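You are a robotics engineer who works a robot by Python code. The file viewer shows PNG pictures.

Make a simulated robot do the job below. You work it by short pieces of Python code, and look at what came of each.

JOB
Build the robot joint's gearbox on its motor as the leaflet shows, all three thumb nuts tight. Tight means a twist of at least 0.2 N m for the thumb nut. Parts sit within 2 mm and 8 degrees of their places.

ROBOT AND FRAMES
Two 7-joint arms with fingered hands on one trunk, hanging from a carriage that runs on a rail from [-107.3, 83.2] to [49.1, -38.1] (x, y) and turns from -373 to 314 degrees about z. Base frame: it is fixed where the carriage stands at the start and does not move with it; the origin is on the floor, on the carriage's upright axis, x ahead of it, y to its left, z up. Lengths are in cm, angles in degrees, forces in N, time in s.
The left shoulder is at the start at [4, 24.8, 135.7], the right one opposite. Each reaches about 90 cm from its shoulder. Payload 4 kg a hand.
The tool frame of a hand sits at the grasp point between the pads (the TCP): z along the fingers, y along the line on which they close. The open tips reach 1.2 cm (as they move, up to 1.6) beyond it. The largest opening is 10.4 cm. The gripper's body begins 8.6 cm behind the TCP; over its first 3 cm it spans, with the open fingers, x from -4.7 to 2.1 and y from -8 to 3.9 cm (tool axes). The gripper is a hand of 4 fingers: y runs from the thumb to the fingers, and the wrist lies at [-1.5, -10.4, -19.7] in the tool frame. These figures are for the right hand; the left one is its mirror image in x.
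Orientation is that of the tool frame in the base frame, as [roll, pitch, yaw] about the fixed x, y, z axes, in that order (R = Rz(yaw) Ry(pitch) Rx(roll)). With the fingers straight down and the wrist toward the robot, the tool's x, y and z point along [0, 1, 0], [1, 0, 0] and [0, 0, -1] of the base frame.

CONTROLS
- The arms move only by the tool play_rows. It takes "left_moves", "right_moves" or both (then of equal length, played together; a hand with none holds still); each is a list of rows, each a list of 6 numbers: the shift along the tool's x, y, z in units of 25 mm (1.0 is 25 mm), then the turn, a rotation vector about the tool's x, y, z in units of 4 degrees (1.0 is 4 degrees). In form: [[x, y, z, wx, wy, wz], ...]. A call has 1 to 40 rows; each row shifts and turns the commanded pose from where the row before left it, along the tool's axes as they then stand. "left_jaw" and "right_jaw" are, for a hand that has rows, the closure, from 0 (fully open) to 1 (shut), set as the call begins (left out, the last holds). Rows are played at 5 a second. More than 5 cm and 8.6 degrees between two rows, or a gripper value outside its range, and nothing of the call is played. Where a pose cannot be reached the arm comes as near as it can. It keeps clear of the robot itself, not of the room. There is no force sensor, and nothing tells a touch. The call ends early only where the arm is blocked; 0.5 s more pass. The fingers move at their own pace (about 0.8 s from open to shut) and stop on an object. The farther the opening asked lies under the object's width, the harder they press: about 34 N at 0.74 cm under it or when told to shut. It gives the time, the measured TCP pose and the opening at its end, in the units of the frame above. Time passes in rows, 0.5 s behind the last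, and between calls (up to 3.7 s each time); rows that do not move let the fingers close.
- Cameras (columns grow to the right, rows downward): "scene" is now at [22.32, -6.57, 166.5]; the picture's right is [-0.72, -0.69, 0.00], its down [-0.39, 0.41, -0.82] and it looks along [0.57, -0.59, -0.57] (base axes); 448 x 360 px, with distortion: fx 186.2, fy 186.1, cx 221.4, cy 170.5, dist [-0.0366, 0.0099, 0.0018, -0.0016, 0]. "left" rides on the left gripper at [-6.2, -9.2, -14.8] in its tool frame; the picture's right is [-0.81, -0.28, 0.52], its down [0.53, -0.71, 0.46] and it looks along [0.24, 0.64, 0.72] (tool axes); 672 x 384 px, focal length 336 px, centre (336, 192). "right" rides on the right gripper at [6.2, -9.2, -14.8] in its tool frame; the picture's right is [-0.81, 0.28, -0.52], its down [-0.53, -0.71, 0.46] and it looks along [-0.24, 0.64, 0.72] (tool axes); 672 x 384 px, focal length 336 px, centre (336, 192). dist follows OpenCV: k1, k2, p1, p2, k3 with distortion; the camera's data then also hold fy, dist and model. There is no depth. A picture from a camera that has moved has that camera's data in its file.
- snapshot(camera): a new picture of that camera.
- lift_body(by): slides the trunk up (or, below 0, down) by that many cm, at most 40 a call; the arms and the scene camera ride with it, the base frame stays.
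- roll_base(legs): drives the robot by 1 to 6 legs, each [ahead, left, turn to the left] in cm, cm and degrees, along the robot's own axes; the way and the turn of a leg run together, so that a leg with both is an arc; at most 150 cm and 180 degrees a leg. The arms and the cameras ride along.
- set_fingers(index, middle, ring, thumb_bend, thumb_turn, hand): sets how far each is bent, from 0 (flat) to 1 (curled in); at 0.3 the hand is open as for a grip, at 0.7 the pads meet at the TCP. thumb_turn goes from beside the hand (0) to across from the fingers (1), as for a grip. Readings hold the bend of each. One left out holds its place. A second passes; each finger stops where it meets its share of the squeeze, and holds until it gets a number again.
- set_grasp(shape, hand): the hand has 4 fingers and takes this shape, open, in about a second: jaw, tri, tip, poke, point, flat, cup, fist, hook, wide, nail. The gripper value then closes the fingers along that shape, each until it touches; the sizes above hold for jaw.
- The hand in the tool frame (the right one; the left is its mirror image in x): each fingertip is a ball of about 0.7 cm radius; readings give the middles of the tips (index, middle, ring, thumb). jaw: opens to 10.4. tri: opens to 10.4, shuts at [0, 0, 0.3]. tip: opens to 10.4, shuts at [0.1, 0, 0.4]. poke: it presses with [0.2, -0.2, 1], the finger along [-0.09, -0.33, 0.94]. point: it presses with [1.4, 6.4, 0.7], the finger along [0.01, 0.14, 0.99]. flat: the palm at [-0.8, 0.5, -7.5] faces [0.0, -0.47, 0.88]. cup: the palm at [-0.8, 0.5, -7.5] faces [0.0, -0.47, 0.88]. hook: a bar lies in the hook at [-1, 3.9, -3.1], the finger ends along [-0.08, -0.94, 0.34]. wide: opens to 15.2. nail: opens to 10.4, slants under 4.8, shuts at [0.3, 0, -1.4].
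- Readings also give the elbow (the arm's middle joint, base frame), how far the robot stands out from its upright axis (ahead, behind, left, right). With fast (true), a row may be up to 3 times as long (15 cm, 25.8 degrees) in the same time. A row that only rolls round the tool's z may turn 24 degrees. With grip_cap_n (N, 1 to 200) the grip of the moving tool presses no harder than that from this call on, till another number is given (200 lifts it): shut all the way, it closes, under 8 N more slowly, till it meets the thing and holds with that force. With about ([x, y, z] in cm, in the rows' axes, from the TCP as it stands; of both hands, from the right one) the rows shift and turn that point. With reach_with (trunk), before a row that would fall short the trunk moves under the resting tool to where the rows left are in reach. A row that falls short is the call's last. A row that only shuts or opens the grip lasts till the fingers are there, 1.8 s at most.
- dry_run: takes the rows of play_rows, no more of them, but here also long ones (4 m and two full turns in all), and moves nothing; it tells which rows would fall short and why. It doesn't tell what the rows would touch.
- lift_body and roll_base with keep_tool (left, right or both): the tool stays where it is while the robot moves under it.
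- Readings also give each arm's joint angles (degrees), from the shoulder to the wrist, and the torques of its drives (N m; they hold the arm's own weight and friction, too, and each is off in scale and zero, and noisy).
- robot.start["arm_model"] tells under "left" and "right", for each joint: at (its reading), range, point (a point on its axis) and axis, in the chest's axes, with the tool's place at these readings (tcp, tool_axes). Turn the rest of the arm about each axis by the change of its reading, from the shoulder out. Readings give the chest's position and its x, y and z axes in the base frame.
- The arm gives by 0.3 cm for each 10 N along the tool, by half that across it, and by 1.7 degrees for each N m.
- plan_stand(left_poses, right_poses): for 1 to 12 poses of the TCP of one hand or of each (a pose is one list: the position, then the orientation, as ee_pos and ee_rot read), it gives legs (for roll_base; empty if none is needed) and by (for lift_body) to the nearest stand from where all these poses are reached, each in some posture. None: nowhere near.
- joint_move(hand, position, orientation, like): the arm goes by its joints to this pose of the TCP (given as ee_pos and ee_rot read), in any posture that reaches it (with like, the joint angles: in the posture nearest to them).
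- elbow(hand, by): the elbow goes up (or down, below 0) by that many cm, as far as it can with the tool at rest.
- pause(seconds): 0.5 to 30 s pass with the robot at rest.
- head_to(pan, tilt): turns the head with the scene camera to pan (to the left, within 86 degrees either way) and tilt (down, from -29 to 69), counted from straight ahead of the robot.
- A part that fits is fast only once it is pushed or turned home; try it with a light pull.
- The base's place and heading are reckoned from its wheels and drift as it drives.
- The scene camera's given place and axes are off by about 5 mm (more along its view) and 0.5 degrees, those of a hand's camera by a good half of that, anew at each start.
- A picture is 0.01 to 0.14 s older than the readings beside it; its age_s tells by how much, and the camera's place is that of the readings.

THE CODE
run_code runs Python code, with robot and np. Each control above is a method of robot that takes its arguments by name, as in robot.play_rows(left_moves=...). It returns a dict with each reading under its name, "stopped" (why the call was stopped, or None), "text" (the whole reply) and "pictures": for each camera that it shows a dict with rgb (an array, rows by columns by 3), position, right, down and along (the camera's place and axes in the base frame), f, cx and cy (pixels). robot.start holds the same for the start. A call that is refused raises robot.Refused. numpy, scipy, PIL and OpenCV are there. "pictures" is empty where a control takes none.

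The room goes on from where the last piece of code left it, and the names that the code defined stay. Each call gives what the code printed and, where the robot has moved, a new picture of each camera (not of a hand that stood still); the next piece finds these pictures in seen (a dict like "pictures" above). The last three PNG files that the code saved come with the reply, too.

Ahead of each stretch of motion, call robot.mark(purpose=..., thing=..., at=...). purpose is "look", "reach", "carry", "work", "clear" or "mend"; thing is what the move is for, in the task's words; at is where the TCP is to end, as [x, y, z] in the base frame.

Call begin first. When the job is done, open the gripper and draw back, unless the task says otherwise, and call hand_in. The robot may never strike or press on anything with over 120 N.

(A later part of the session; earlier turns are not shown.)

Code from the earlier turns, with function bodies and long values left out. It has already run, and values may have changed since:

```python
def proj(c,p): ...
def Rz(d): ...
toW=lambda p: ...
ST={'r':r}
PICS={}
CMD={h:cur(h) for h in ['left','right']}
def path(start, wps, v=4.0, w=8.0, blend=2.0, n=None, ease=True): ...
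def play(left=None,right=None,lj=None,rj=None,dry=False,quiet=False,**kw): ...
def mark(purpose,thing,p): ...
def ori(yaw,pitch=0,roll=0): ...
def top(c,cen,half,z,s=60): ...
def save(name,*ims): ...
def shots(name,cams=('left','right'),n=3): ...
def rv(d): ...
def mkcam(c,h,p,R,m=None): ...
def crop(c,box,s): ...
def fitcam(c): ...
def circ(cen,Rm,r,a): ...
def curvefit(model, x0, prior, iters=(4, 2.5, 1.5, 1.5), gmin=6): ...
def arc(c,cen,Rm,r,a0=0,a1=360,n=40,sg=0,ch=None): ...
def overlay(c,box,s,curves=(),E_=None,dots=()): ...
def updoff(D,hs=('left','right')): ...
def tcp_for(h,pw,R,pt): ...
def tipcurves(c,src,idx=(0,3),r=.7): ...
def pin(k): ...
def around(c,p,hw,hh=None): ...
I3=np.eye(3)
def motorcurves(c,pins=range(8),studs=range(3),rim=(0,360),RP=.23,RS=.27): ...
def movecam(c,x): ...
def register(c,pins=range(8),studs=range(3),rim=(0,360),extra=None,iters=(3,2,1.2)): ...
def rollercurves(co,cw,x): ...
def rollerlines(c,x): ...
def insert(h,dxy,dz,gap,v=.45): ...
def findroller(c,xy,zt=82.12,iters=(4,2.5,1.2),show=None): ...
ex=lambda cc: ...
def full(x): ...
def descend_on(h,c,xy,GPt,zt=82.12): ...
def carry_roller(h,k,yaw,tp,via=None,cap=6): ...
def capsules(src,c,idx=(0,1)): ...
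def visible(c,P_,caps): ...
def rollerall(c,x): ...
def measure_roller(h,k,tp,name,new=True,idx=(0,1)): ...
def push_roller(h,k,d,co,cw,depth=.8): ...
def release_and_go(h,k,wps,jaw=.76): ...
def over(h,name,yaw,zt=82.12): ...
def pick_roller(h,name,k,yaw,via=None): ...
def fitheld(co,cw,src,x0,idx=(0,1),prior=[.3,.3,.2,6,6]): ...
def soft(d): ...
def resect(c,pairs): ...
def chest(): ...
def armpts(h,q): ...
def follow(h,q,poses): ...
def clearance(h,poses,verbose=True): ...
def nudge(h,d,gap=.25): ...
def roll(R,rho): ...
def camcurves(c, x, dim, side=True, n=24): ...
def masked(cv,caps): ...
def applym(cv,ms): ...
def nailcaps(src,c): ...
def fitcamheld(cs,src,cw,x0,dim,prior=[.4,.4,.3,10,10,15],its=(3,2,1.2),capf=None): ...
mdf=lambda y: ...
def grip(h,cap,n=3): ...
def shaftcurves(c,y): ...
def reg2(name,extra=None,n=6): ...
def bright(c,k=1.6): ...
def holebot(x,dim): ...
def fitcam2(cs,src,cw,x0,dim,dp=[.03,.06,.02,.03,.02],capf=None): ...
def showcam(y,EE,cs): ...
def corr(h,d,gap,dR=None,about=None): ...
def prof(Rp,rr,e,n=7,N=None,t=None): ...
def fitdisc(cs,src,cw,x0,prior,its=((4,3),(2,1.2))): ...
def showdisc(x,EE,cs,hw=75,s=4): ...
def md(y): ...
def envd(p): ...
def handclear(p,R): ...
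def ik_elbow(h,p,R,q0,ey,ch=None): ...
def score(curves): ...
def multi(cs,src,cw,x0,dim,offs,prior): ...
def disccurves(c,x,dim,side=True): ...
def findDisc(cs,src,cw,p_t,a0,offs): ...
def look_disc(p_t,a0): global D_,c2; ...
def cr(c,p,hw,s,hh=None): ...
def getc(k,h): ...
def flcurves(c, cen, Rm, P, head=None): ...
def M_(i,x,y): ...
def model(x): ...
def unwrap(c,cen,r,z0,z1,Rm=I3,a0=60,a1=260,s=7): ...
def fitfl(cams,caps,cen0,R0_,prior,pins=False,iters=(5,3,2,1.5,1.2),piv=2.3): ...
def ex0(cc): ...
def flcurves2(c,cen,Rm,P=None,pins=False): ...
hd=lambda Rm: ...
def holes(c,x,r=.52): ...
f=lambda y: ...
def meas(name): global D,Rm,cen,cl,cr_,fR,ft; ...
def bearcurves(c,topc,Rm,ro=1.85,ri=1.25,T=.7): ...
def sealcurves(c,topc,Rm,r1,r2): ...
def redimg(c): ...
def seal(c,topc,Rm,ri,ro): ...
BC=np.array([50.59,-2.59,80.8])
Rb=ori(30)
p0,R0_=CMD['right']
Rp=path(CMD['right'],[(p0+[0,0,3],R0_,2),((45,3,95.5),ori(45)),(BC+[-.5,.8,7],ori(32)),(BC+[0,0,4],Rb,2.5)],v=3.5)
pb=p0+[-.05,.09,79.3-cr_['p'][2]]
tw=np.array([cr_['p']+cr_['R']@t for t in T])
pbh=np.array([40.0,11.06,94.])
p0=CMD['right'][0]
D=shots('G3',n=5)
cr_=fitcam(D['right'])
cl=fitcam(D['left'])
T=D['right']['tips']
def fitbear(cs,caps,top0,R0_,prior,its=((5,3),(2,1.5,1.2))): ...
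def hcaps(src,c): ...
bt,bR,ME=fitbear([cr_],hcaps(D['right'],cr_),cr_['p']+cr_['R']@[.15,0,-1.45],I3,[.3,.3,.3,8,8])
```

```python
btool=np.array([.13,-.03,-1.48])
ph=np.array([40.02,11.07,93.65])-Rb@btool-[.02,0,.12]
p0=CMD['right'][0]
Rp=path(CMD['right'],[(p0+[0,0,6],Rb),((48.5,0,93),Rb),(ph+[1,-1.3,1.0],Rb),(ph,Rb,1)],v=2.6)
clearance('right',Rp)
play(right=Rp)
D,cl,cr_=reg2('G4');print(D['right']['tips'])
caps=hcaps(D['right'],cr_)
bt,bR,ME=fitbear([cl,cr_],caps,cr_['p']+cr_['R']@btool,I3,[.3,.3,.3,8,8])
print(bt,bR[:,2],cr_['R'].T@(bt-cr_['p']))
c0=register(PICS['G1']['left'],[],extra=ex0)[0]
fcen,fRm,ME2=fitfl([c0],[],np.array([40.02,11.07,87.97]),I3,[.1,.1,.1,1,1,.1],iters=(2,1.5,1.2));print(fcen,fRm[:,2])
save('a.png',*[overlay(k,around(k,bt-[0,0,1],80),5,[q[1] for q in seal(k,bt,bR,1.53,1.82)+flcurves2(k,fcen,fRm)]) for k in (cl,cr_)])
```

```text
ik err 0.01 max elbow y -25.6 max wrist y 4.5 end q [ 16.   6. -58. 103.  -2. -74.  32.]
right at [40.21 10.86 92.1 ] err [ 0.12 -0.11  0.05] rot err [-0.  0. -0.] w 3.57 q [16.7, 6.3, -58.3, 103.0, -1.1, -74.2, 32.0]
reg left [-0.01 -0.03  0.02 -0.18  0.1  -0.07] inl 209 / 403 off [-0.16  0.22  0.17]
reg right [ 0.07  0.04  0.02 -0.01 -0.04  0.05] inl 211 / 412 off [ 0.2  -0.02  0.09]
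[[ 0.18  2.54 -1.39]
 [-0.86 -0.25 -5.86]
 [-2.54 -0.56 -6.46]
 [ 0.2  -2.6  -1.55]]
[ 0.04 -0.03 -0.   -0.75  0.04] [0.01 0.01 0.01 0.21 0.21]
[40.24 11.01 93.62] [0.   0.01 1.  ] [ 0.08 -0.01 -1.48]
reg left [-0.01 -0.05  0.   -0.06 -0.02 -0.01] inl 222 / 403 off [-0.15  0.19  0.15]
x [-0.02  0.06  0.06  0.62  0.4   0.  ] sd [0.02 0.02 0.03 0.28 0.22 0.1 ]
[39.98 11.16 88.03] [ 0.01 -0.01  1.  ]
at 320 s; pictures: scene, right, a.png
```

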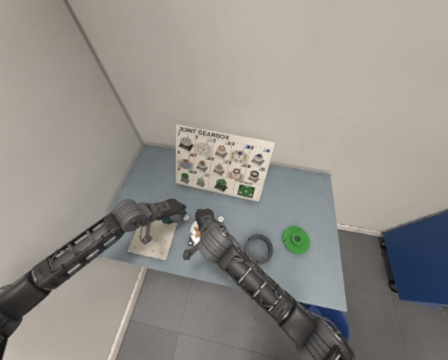

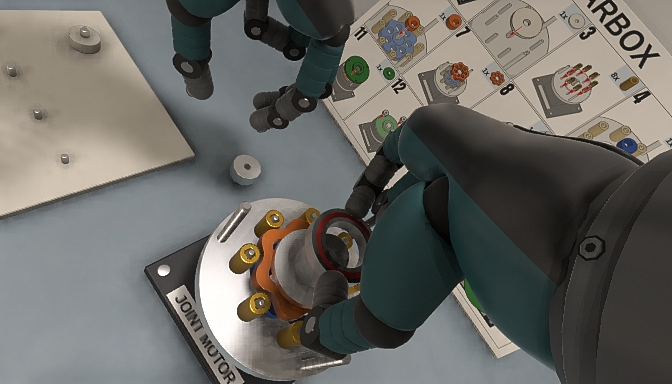

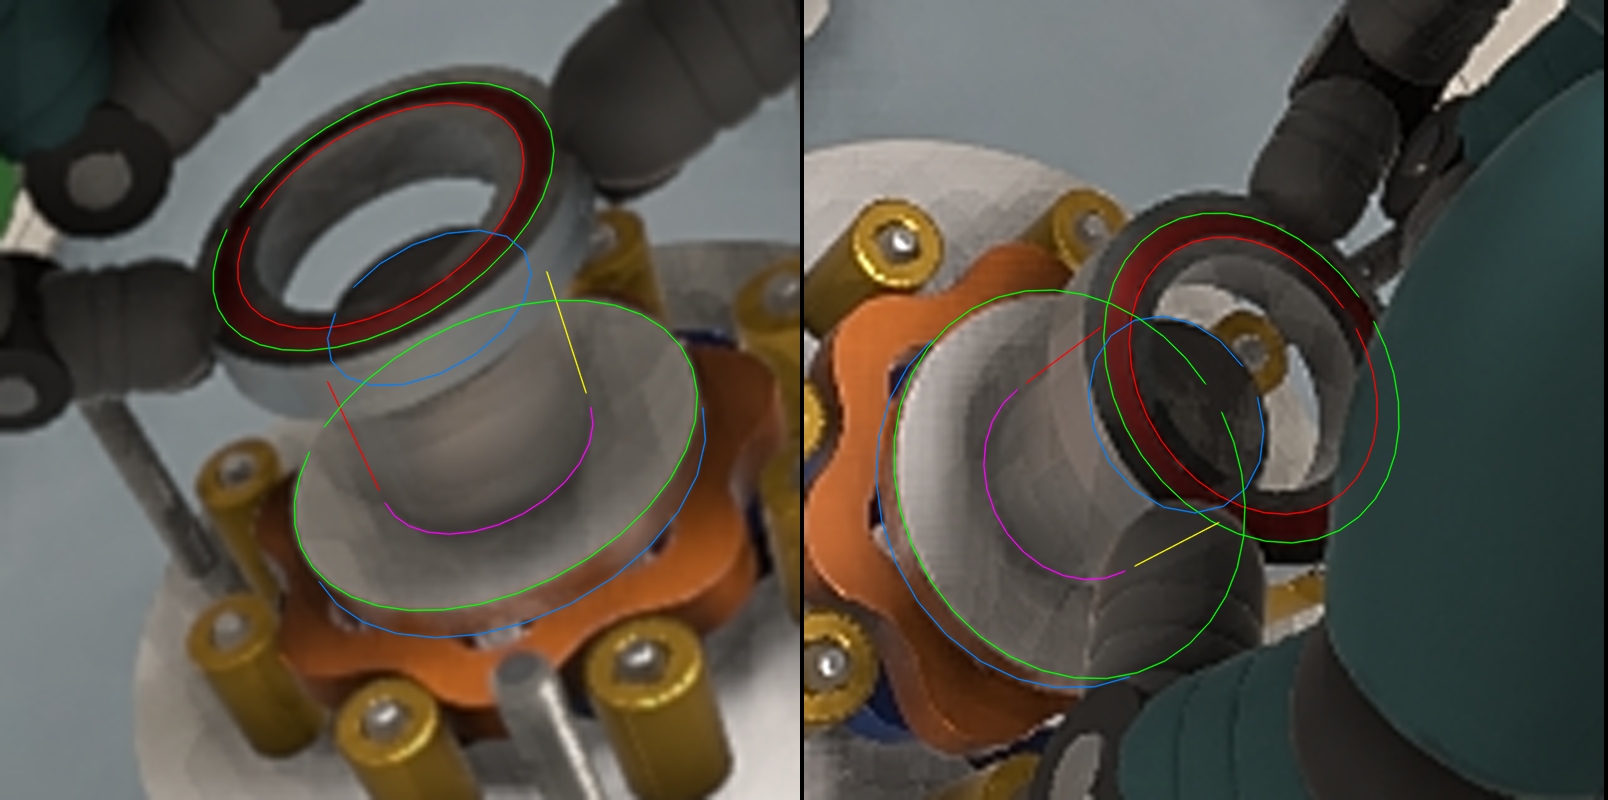

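```python
bc_=[(bt+Rz(a)@[1.65,0,-.4],bt+Rz(a+30)@[1.65,0,-.4],.65) for a in range(0,360,30)]
fcen,fRm,ME2=fitfl([cl,cr_],caps+bc_,np.array([40.02,11.07,87.97]),I3,[.1,.1,.1,.5,.5,.1],iters=(2,1.5,1.2));HUB=fcen+fRm[:,2]*4.35;print(fcen,fRm[:,2],HUB)
d=bt-bR[:,2]*.8-HUB;print(d)
a=corr('right',d,.2);b=corr('right',d,0.02)
play(right=path(CMD['right'],[a,b],v=.25,w=1))
def measb(name):
    global D,cl,cr_,bt,bR,caps
    D,cl,cr_=reg2(name);print(D['right']['tips'][[0,3]])
    caps=hcaps(D['right'],cr_)
    bt,bR,ME=fitbear([cl,cr_],caps,cr_['p']+cr_['R']@[.08,-.01,-1.48],I3,[.3,.3,.3,8,8])
    print(bt,bR[:,2],cr_['R'].T@(bt-cr_['p']))
    save('a.png',*[overlay(k,around(k,bt-[0,0,1],80),5,[q[1] for q in seal(k,bt,bR,1.53,1.82)]) for k in (cl,cr_)])
measb('G5')
```

```text
x [ 0.02 -0.01 -0.02 -0.12 -0.05  0.  ] sd [0.01 0.01 0.01 0.26 0.32 0.1 ]
[40.04 11.05 87.95] [-0.  0.  1.] [40.04 11.06 92.3 ]
[ 0.2  -0.06  0.52]
right at [40.06 10.96 91.64] err [ 0.1  -0.05  0.09] rot err [ 0.14 -0.04 -0.  ] w 3.57 q [16.3, 6.4, -58.6, 102.5, -1.5, -73.4, 32.2]
reg left [-0.02 -0.05  0.   -0.06  0.14  0.06] inl 205 / 403 off [-0.15  0.2   0.15]
reg right [ 0.11  0.05 -0.06 -0.06  0.07  0.03] inl 186 / 412 off [0.18 0.03 0.06]
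[[ 0.18  2.54 -1.39]
 [ 0.2  -2.6  -1.55]]
[-0.01 -0.    0.01 -0.45  0.03] [0.01 0.01 0.01 0.22 0.22]
[40.08 11.1  93.1 ] [0.   0.01 1.  ] [ 0.08 -0.02 -1.49]
at 322 s; pictures: scene, right, a.png
```

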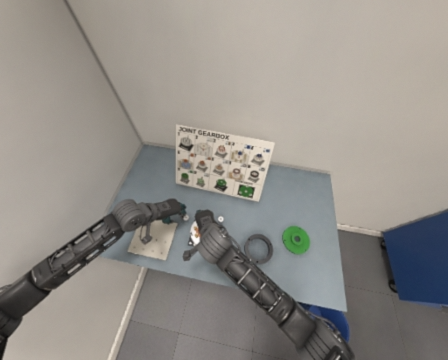

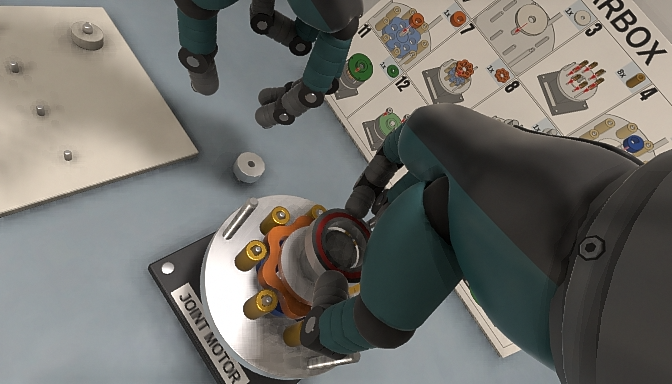

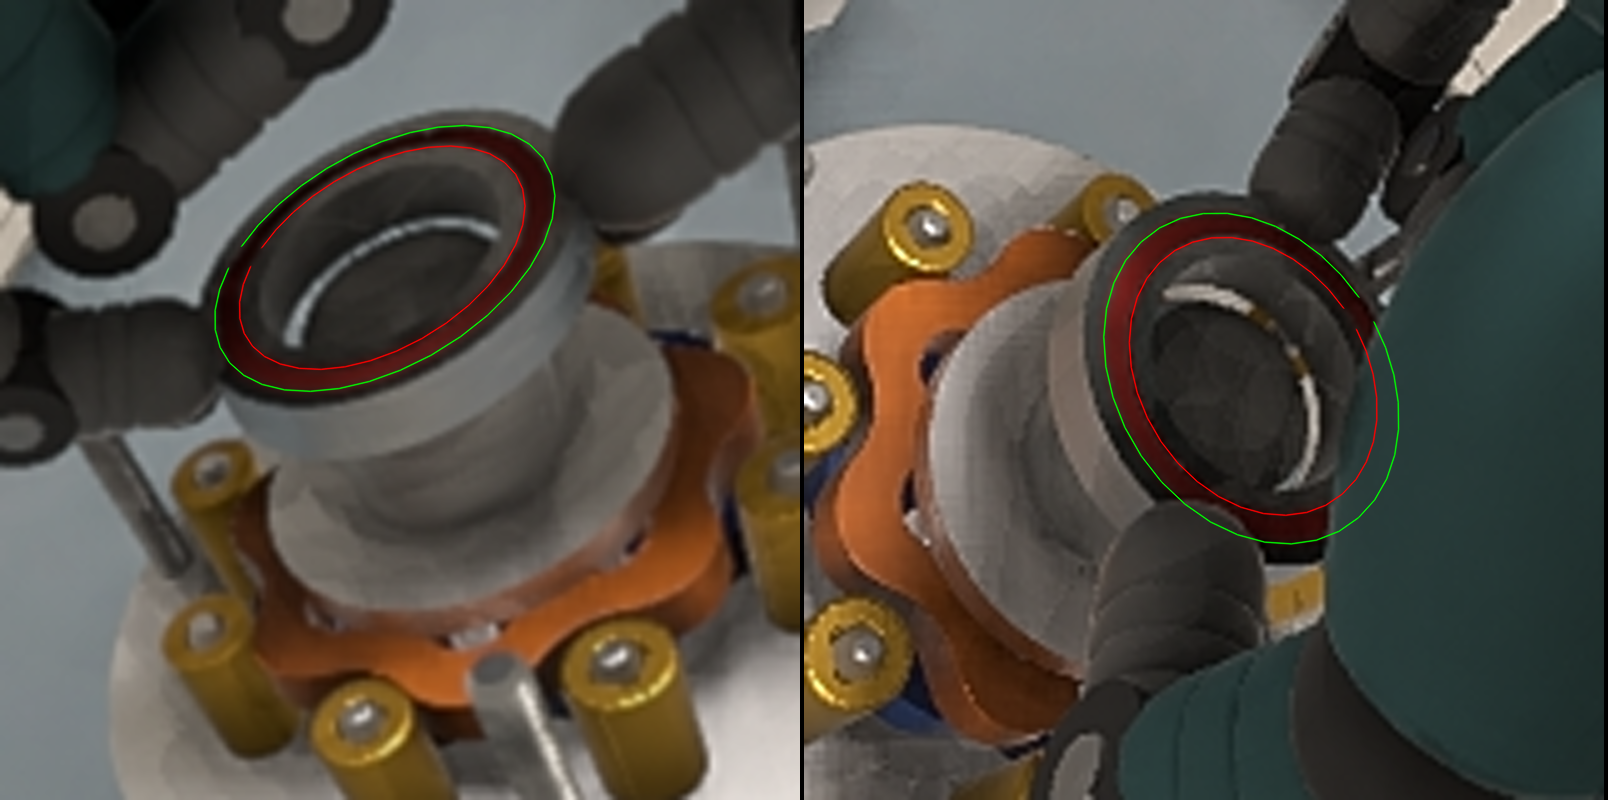

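```python
d=bt-bR[:,2]*.8-HUB
b=corr('right',d,-1.3)
play(right=path(CMD['right'],[b],v=.3,w=1))
measb('G6')
```

```text
right at [39.99 10.96 90.39] err [ 0.05 -0.04  0.13] rot err [0.09 0.05 0.  ] w 3.45 q [15.8, 6.6, -58.8, 101.1, -2.0, -71.5, 32.5]
reg left [ 0.   -0.06  0.    0.05  0.2  -0.  ] inl 209 / 403 off [-0.14  0.2   0.15]
reg right [ 0.12  0.06 -0.02 -0.09  0.03 -0.01] inl 194 / 412 off [ 0.14 -0.04  0.08]
[[ 0.29  2.37 -1.44]
 [ 0.17 -2.49 -1.47]]
[-0.   -0.04 -0.18 -0.51 -2.15] [0.01 0.01 0.01 0.47 0.57]
[40.03 10.98 91.63] [-0.04  0.01  1.  ] [ 0.04 -0.03 -1.3 ]
at 323 s; pictures: scene, right, a.png
```

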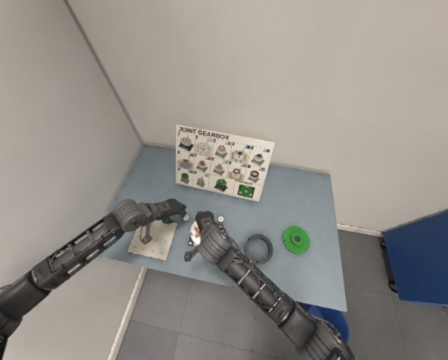

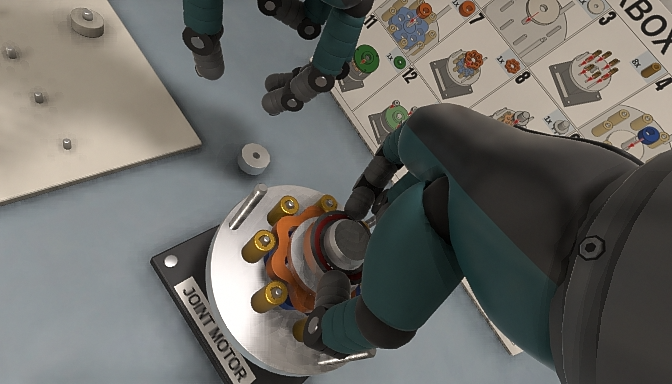

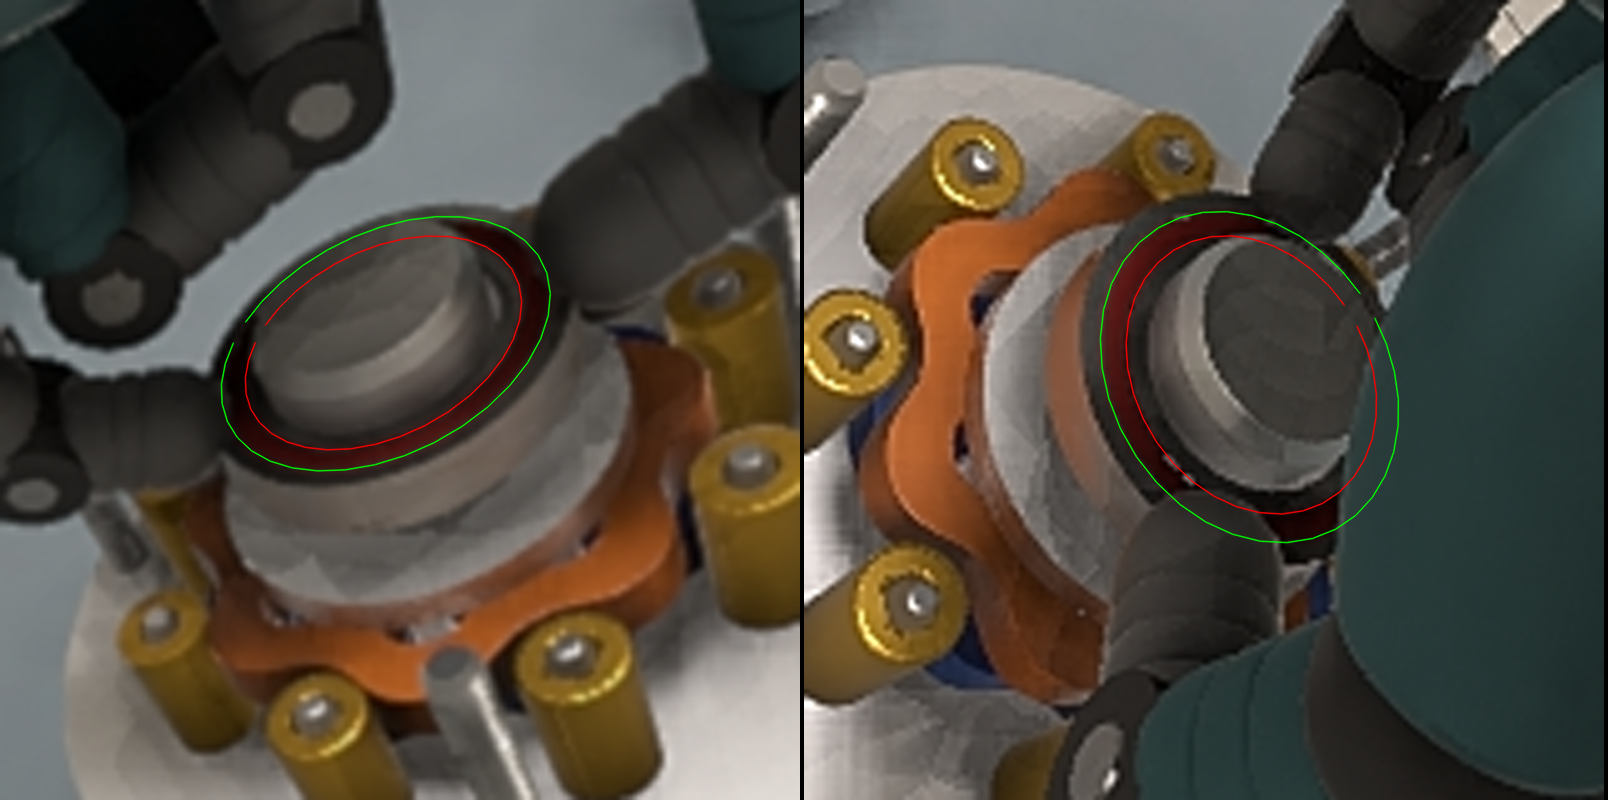

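```python
p0=CMD['right'][0]
play(right=path(CMD['right'],[(p0+[0,.02,-1.0],Rb)],v=.3,w=1))
measb('G7')
```

```text
right at [39.98 11.13 89.94] err [0.03 0.11 0.68] rot err [ 0.46 -0.2   0.2 ] w 1.98 q [16.2, 7.0, -59.6, 100.6, -1.9, -70.5, 33.4]
reg left [-0.   -0.05  0.01 -0.01  0.1  -0.01] inl 201 / 403 off [-0.16  0.24  0.14]
reg right [ 0.01  0.13 -0.   -0.09  0.07  0.05] inl 197 / 412 off [0.03 0.21 0.7 ]
[[ 0.3   1.56 -1.5 ]
 [ 0.32 -1.65 -1.56]]
[ 0.07 -0.26 -0.69  1.51  1.39] [0.02 0.01 0.04 1.47 1.04]
[39.99 11.02 90.74] [ 0.02 -0.03  1.  ] [-0.18 -0.08 -0.79]
at 325 s; pictures: scene, right, a.png
```

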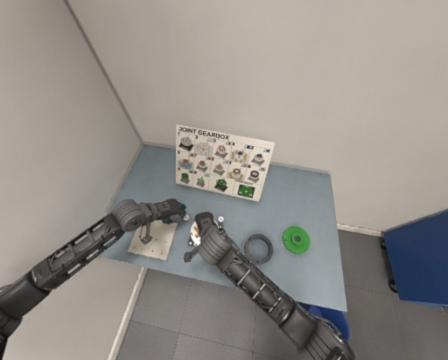

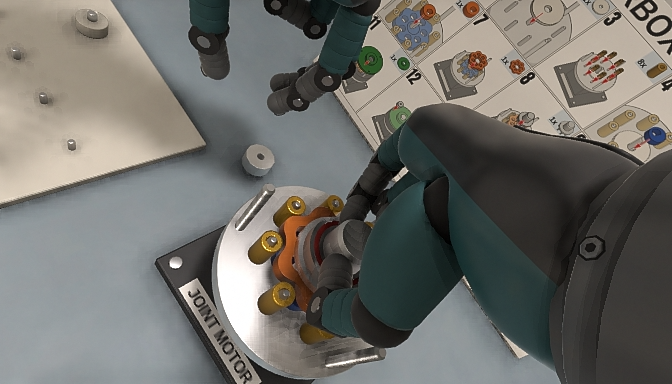

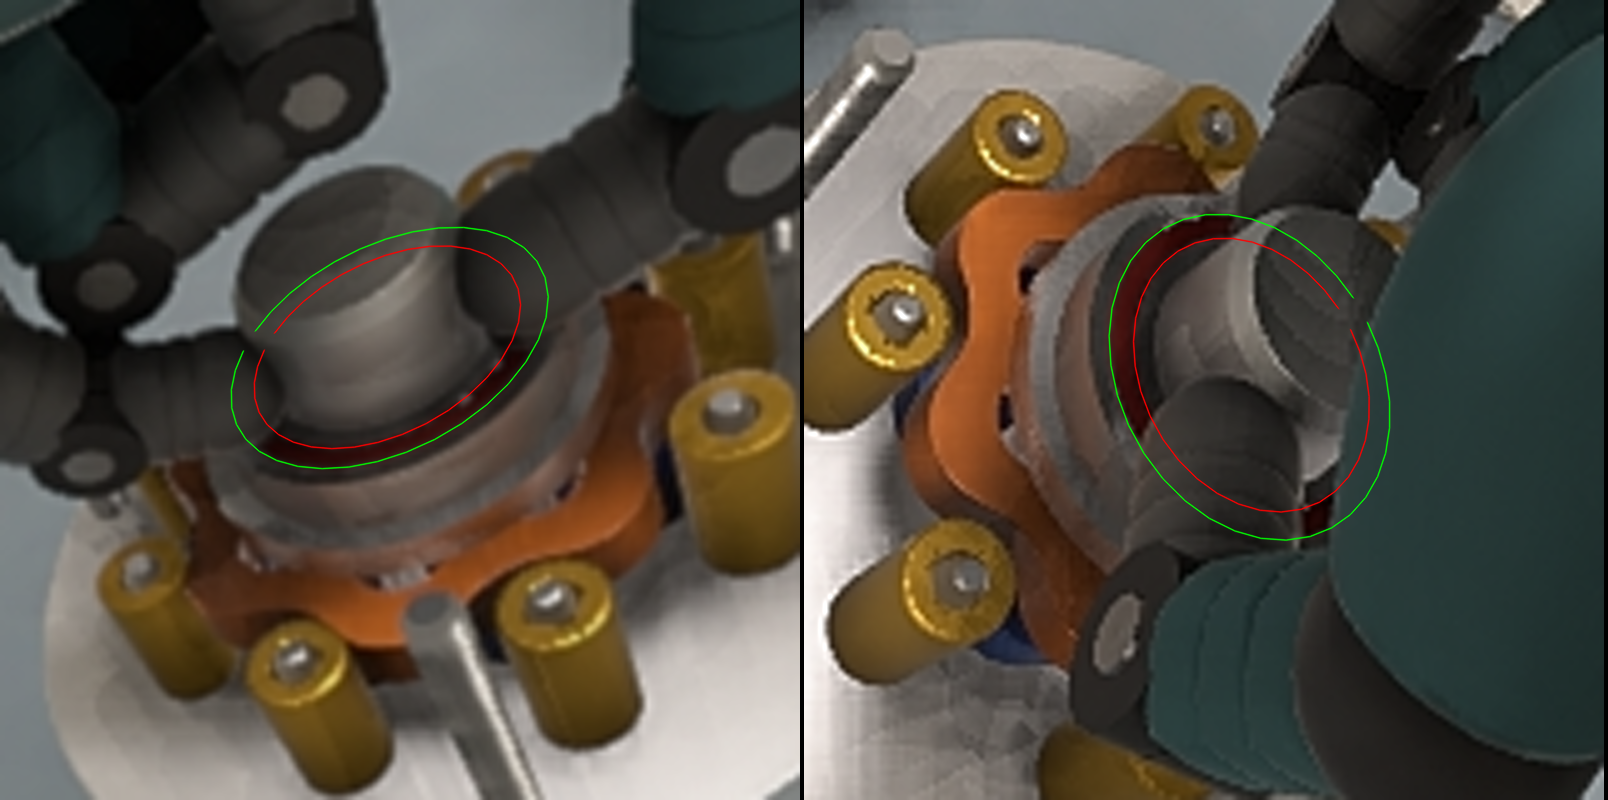

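```python
RC=np.array([39.,-11.5,82.2])
VR=[('F0','left'),('F1','right'),('F2','right'),('stand','left'),('N','left'),('OC2','left')]
CR=[getc(*v) for v in VR]
save('a.png',*[top(c,RC,8,82.2,35) for c in CR[:3]])
save('b.png',*[top(c,RC,8,82.2,35) for c in CR[3:]])
for k,d in PICS.items():
    if not isinstance(d,dict): continue
    for h,c in d.items():
        if isinstance(c,dict) and 'rgb' in c and h!='scene':
            P_=circ(RC,I3,6,np.arange(0,360,30))
            if ((P_-c['position'])@c['along']>0).all():
                u=proj(c,P_)
                if (u[:,0]>0).all() and (u[:,0]<672).all() and (u[:,1]>0).all() and (u[:,1]<384).all(): print(k,h,u.mean(0).round(),np.round(c['position'],1))
```

```text
start right [357. 269.] [ -2.3 -10.6 132.5]
N left [424.  75.] [ 35.  18. 107.]
O left [419.  64.] [ 35.1  17.9 105.3]
O2 left [425.  63.] [ 35.6  18.  105.4]
O3 left [423.  62.] [ 35.5  18.  105.2]
O4 left [415.  74.] [ 34.5  17.7 106. ]
O5 left [420.  70.] [ 35.  18. 106.]
O6 left [418.  68.] [ 34.8  18.2 105.9]
B5 left [521.  78.] [ 29.   11.9 108.7]
OD3 left [533.  60.] [ 28.9  12.5 106.2]
OD6 left [533.  56.] [ 28.9  12.6 105.8]
OD7 left [535.  84.] [ 28.9  12.5 109. ]
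F0 left [535.  84.] [ 28.9  12.5 109. ]
at 325 s; pictures: a.png, b.png
```

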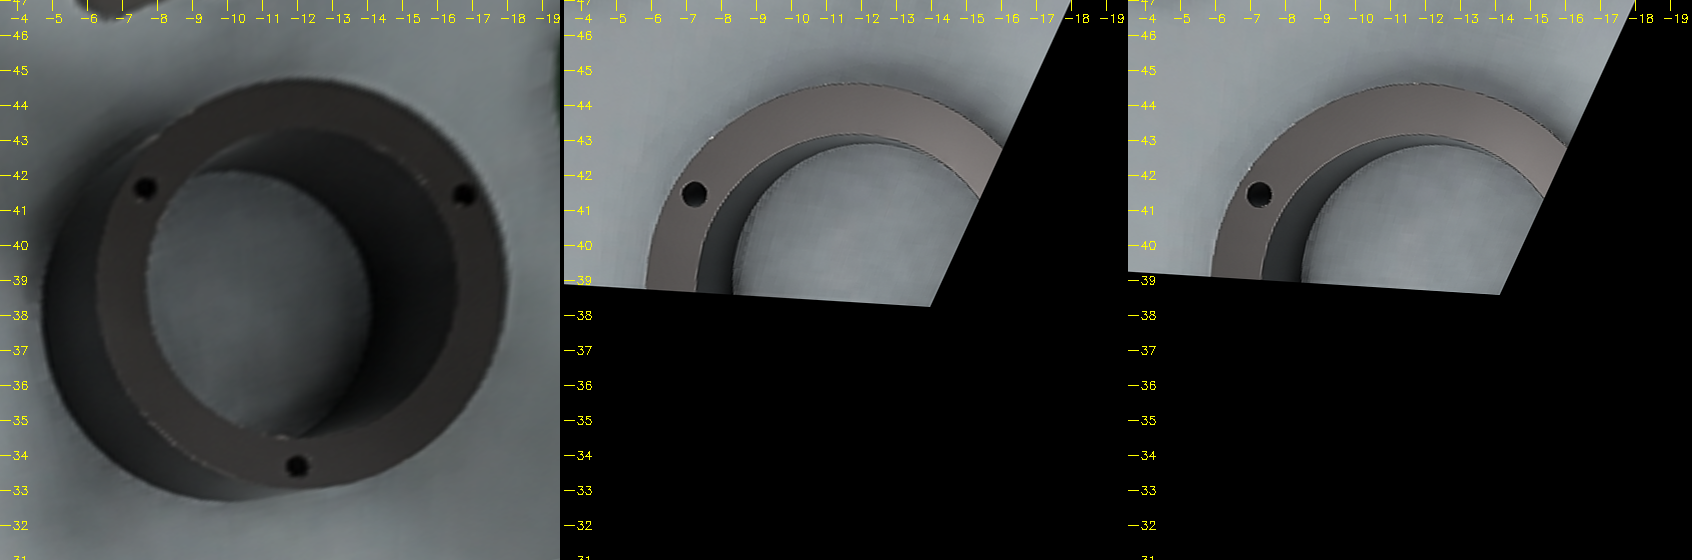

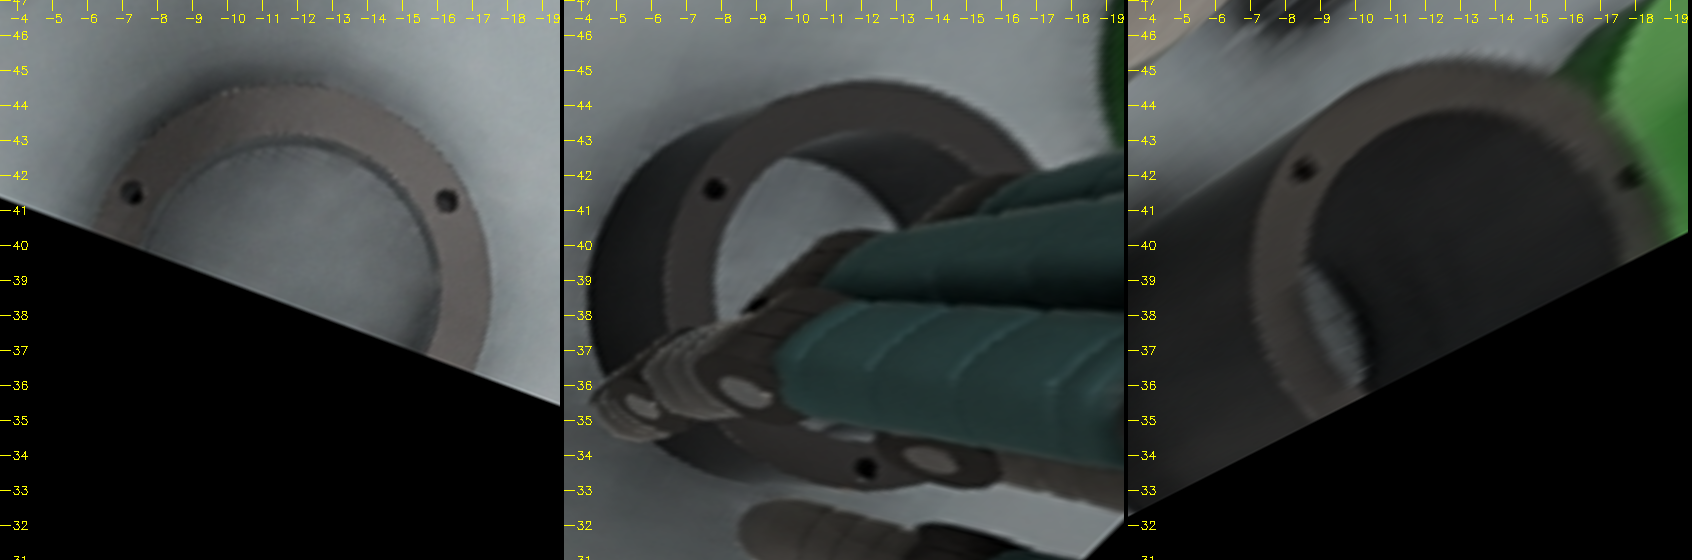

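```python
def inimg(cv):
    out=[]
    for k in cv:
        u=proj(k[0],k[1]);m=(u[:,0]>5)&(u[:,0]<667)&(u[:,1]>5)&(u[:,1]<379)&((k[1]-k[0]['position'])@k[0]['along']>1)
        out.append(m if m.any() else None)
    return out
def ringcurves(c,tp,Rm,dim,n=48):
    Ro,Ri,H,rh,Rh=dim;tp=np.array(tp,float)
    v=Rm.T@(c['position']-tp);a0=np.degrees(np.arctan2(v[1],v[0]));da=np.degrees(np.arccos(min(Ro/np.hypot(*v[:2]),1)))
    out=[arc(c,tp,Rm,Ro,0,360-360/n,n),arc(c,tp,Rm,Ri,0,360-360/n,n),arc(c,tp-Rm[:,2]*H,Rm,Ro,a0-da*.9,a0+da*.9+.1,n//2)]
    for k in range(3): out.append(arc(c,tp+Rm@Rz(120*k)@[Rh,0,0],Rm,rh,0,330,12))
    return out
def f(x): return sum([ringcurves(c,x[:3],Rz(x[3]),x[4:9]) for c in CR[:4]],[])
x=np.array([38.8,-11.72,82.55,59,5.82,4.38,2.5,.35,5.17])
for it in [(4,3),(2,1.5,1.2)]:
    ms=inimg(f(x));x,sd,E_=curvefit(lambda y:applym(f(y),ms),x,[.2,.2,.2,2,.1,.1,.2,.05,.05],it,gmin=3)
print(x,sd);RX=x
save('a.png',*[overlay(c,around(c,x[:3],110,90),4,[k[1] for k in ringcurves(c,x[:3],Rz(x[3]),x[4:9])]) for c in CR[:2]])
```

```text
[ 38.76 -11.82  82.53  58.6    5.8    4.38   2.44   0.33   5.17] [0.   0.   0.01 0.08 0.   0.   0.02 0.01 0.01]
at 325 s; pictures: a.png
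```

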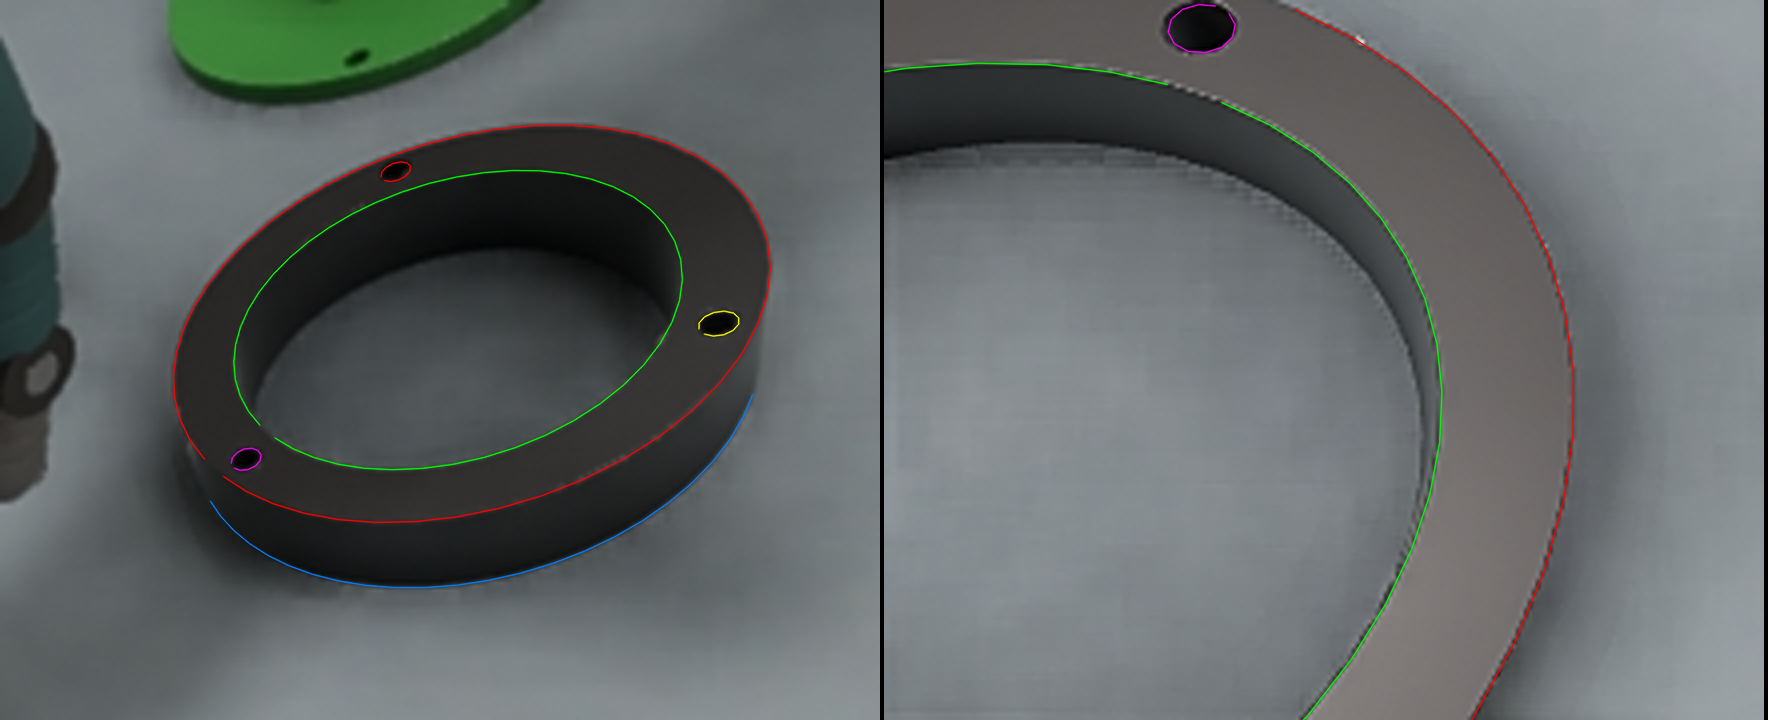

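```python
G=np.array([39.99,11.07,94.9])
PP=np.vstack([circ(G,I3,5.8,np.arange(0,360,30)),circ(G-[0,0,5],I3,5.8,np.arange(0,360,30))])
for p,yaw in [((42,28,93),-45),((42,27,95),-42),((40,27,95),-40),((38,26,95),-35),((41,27,96),-45),((36,25,95),-30),((44,27,96),-50)]:
    c=mkcam(PICS['F0']['left'],'left',np.array(p,float),ori(yaw))
    v=c['position']-G;u=proj(c,PP)
    print(p,yaw,u.min(0).round(),u.max(0).round(),'elev',np.degrees(np.arctan2(v[2],np.hypot(*v[:2]))).round(),'az',np.degrees(np.arctan2(v[1],v[0])).round(),'d',np.linalg.norm(v).round(1))
    clearance('left',path(CMD['left'],[(p,ori(yaw))]))
clearance('right',path(CMD['right'],[((40,11,95),ori(33)),((38.8,-11.8,92),ori(33)),((38.8,-11.8,81.5),ori(33)),((38.8,-11.8,92),ori(45)),((40,11,94),ori(95)),((40,11,89),ori(95))]))
```

```text
(42, 28, 93) -45 [364. -80.] [565. 121.] elev 31.0 az 115.0 d 24.6
ik err 0.0 max elbow y 52.3 max wrist y 36.5 end q [ -7.  59. -16. 116.  63. -49. -19.]
(42, 27, 95) -42 [380. -39.] [578. 152.] elev 37.0 az 118.0 d 24.6
ik err 0.01 max elbow y 52.1 max wrist y 35.1 end q [ -8.  58. -15. 120.  59. -52. -12.]
(40, 27, 95) -40 [364. -32.] [550. 150.] elev 36.0 az 123.0 d 25.1
ik err 0.01 max elbow y 52.8 max wrist y 34.9 end q [-14.  60. -11. 124.  55. -50.  -7.]
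(38, 26, 95) -35 [351. -20.] [536. 158.] elev 36.0 az 131.0 d 24.9
ik err 0.01 max elbow y 52.3 max wrist y 33.2 end q [-20.  59.  -9. 129.  47. -50.   2.]
(41, 27, 96) -45 [366. -18.] [546. 157.] elev 37.0 az 119.0 d 25.9
ik err 0.01 max elbow y 53.0 max wrist y 35.5 end q [ -9.  61. -13. 122.  62. -51. -14.]
(36, 25, 95) -30 [340. -12.] [521. 165.] elev 36.0 az 139.0 d 24.9
ik err 0.02 max elbow y 51.5 max wrist y 31.5 end q [-25.  56.  -7. 133.  38. -52.  10.]
(44, 27, 96) -50 [387. -28.] [577. 155.] elev 38.0 az 110.0 d 25.6
ik err 0.02 max elbow y 51.9 max wrist y 36.0 end q [  1.  58. -18. 115.  68. -55. -24.]
ik err 0.01 max elbow y -26.1 max wrist y 4.4 end q [ 37.  13. -67.  87.  61. -60. -39.]
at 325 s; pictures: none, as the robot has not moved
```

```python
p0=CMD['right'][0]
mark('clear','bearing',p0+[0,0,5])
play(right=[(p0+[0,0,.35],Rb),(p0+[0,0,.65],Rb),(p0+[0,0,.9],Rb)],rj=.6)
print(ST['r']['right_fingertips'])
ST['r']=robot.elbow(hand='left',by=-5);print(toW(ST['r']['left_elbow']))
Rr=ori(33);RC=RX[:3].copy()
Lp=path(CMD['left'],[((39,28.5,98),ori(-40))],v=1.6)
Rp=path(CMD['right'],[(p0+[0,0,4.5],Rb,2),((39.5,2,94.5),ori(31)),(RC+[0,0,6],Rr)],v=3.5)
clearance('left',Lp);clearance('right',Rp)
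```

```text
right at [40.04 10.91 90.13] err [ 0.1  -0.11 -0.03] rot err [-0.   0.  -0.1] w 4.29 q [16.4, 7.0, -59.4, 101.0, -1.7, -71.4, 33.2]
[[0.08, 2.91, -1.41], [-0.85, -0.18, -4.71], [-2.51, -0.66, -5.44], [0.17, -2.89, -1.48]]
[  1.51  42.56 108.59]
ik err 0.0 max elbow y 47.0 max wrist y 36.4 end q [-20.  42.   6. 128.  55. -67. -20.]
ik err 0.01 max elbow y -25.9 max wrist y 4.5 end q [  4.  43. -45. 121.  19. -55.  23.]
at 327 s; pictures: scene, right
```

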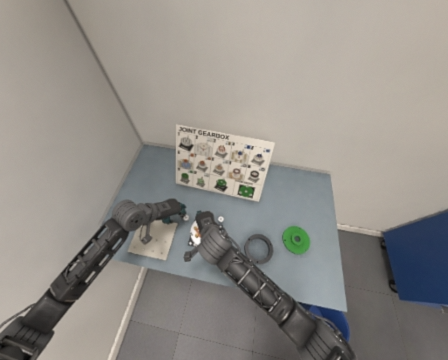

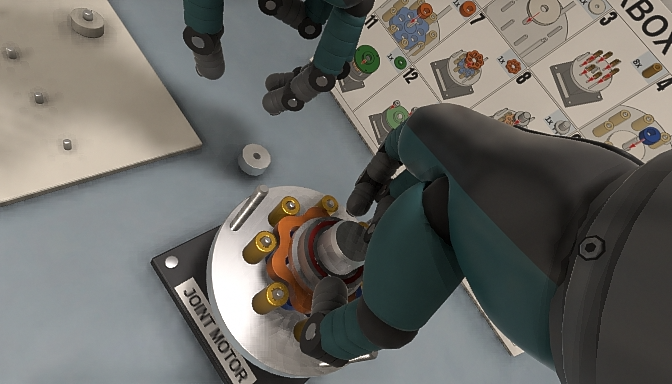

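```python
mark('reach','housing ring',RC-[0,0,1.2])
play(left=Lp,right=Rp)
ST['r']=robot.set_grasp(shape='wide',hand='right')
print(ST['r']['right_fingertips'],ST['r']['right_gripper_width'],toW(ST['r']['left_elbow']))
D=shots('H1',n=5);cr_=fitcam(D['right']);cl=register(D['left'],[],extra=ex0)[0]
bt,bR,ME=fitbear([cl],[(np.array([40.03,11.06,91.3]),np.array([40.03,11.06,91.9]),1.3)],np.array([40.03,11.06,90.8]),I3,[.05,.05,.3,2,2]);print(bt,bR[:,2])
save('a.png',overlay(cl,around(cl,bt,100),4,[q[1] for q in seal(cl,bt,bR,1.53,1.82)]),overlay(cr_,(100,100,500,384),2.8,[k[1] for k in ringcurves(cr_,RX[:3],Rz(RX[3]),RX[4:9])]))
```

```text
left at [38.8  28.74 98.09] err [-0.2   0.24  0.09] rot err [-0.06 -0.08 -0.  ] w 2.49 q [-20.7, 42.9, 6.6, 128.2, 55.7, -66.7, -20.1]
right at [ 38.89 -11.91  88.69] err [ 0.13 -0.09  0.16] rot err [0.08 0.05 0.2 ] w 4.21 q [4.0, 43.5, -44.3, 120.7, 19.0, -55.2, 23.1]
[[0.61, 8.14, -1.39], [-1.15, 8.08, -1.18], [-2.79, 7.93, -1.32], [-0.04, -8.29, -1.23]] 14.99 [ -1.41  47.29 112.75]
reg left [ 0.   -0.07 -0.07  0.09  0.06  0.04] inl 259 / 412 off [-0.19  0.17  0.02]
[ 0.03 -0.07 -0.06  0.51  0.14] [0.03 0.04 0.05 0.61 0.64]
[40.06 10.99 90.74] [ 0.   -0.01  1.  ]
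at 331 s; pictures: scene, right, left, a.png
```

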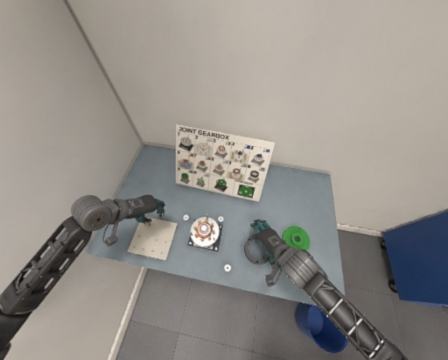

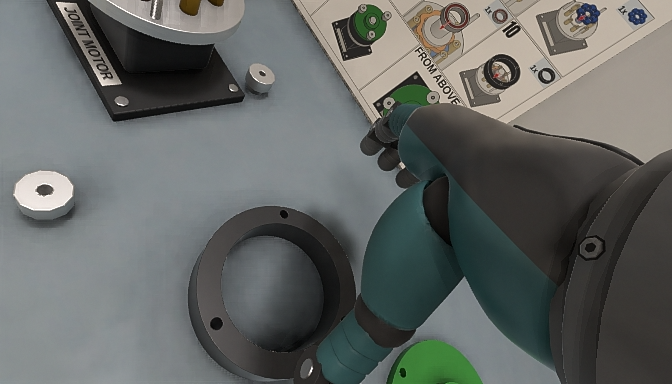

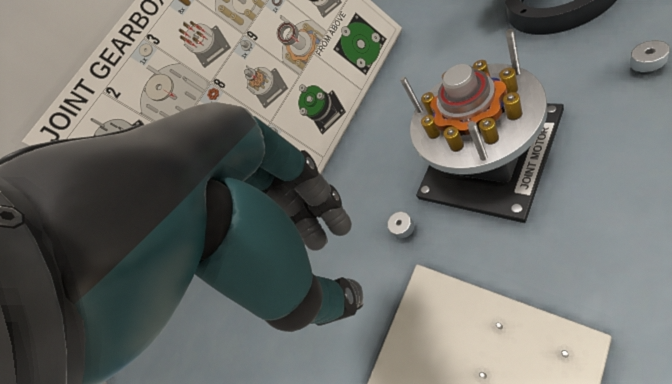

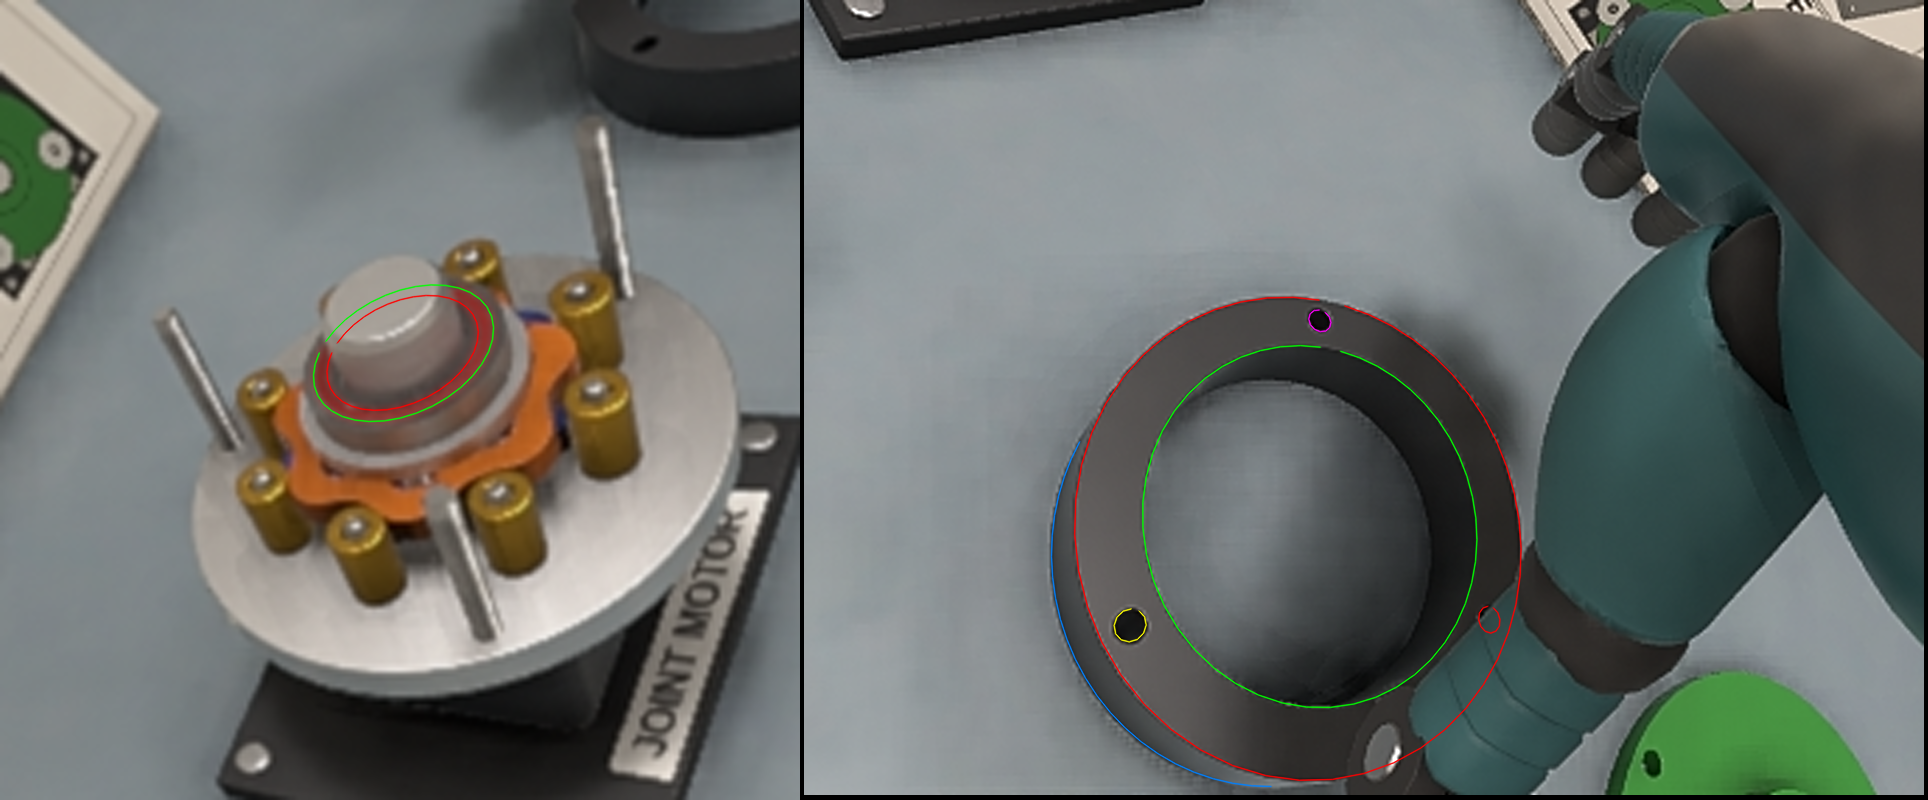

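```python
pr=tcp_for('right',RC-[0,0,.95],Rr,[-.55,0,0.0])+[-.05,.05,0];print(pr)
play(right=path(CMD['right'],[(pr+[0,0,1.5],Rr),(pr,Rr,1.2)],v=2.2),rj=.13)
print(ST['r']['right_fingertips'])
grip('right',14,3)
D=shots('H2',('right',),n=5);cr_=fitcam(D['right']);T=D['right']['tips']
tw=np.array([cr_['p']+cr_['R']@t for t in T]);print(tw,np.hypot(*(tw-RC)[:,:2].T))
save('a.png',overlay(cr_,(100,80,500,384),3,[k[1] for k in ringcurves(cr_,RX[:3],Rz(RX[3]),RX[4:9])],dots=tw))
```

```text
[ 38.35 -11.27  81.54]
right at [ 38.44 -11.4   81.46] err [ 0.09 -0.13 -0.08] rot err [0.08 0.05 0.2 ] w 13.12 q [1.9, 38.7, -47.0, 109.6, 13.8, -46.2, 22.1]
[[0.62, 7.23, -0.6], [-1.08, 7.37, -0.51], [-2.79, 7.37, -0.86], [-0.06, -7.47, -0.68]]
w 10.92 [[0.64, 6.27, 0.14], [-1.12, 6.17, 0.33], [-2.77, 5.64, -0.06], [0.09, -6.52, -0.1]]
[[ 43.32  -7.34  81.61]
 [ 44.19  -8.87  81.43]
 [ 44.65 -10.54  81.82]
 [ 32.9  -14.78  81.89]] [6.39 6.18 6.03 6.57]
at 335 s; pictures: scene, right, a.png
```

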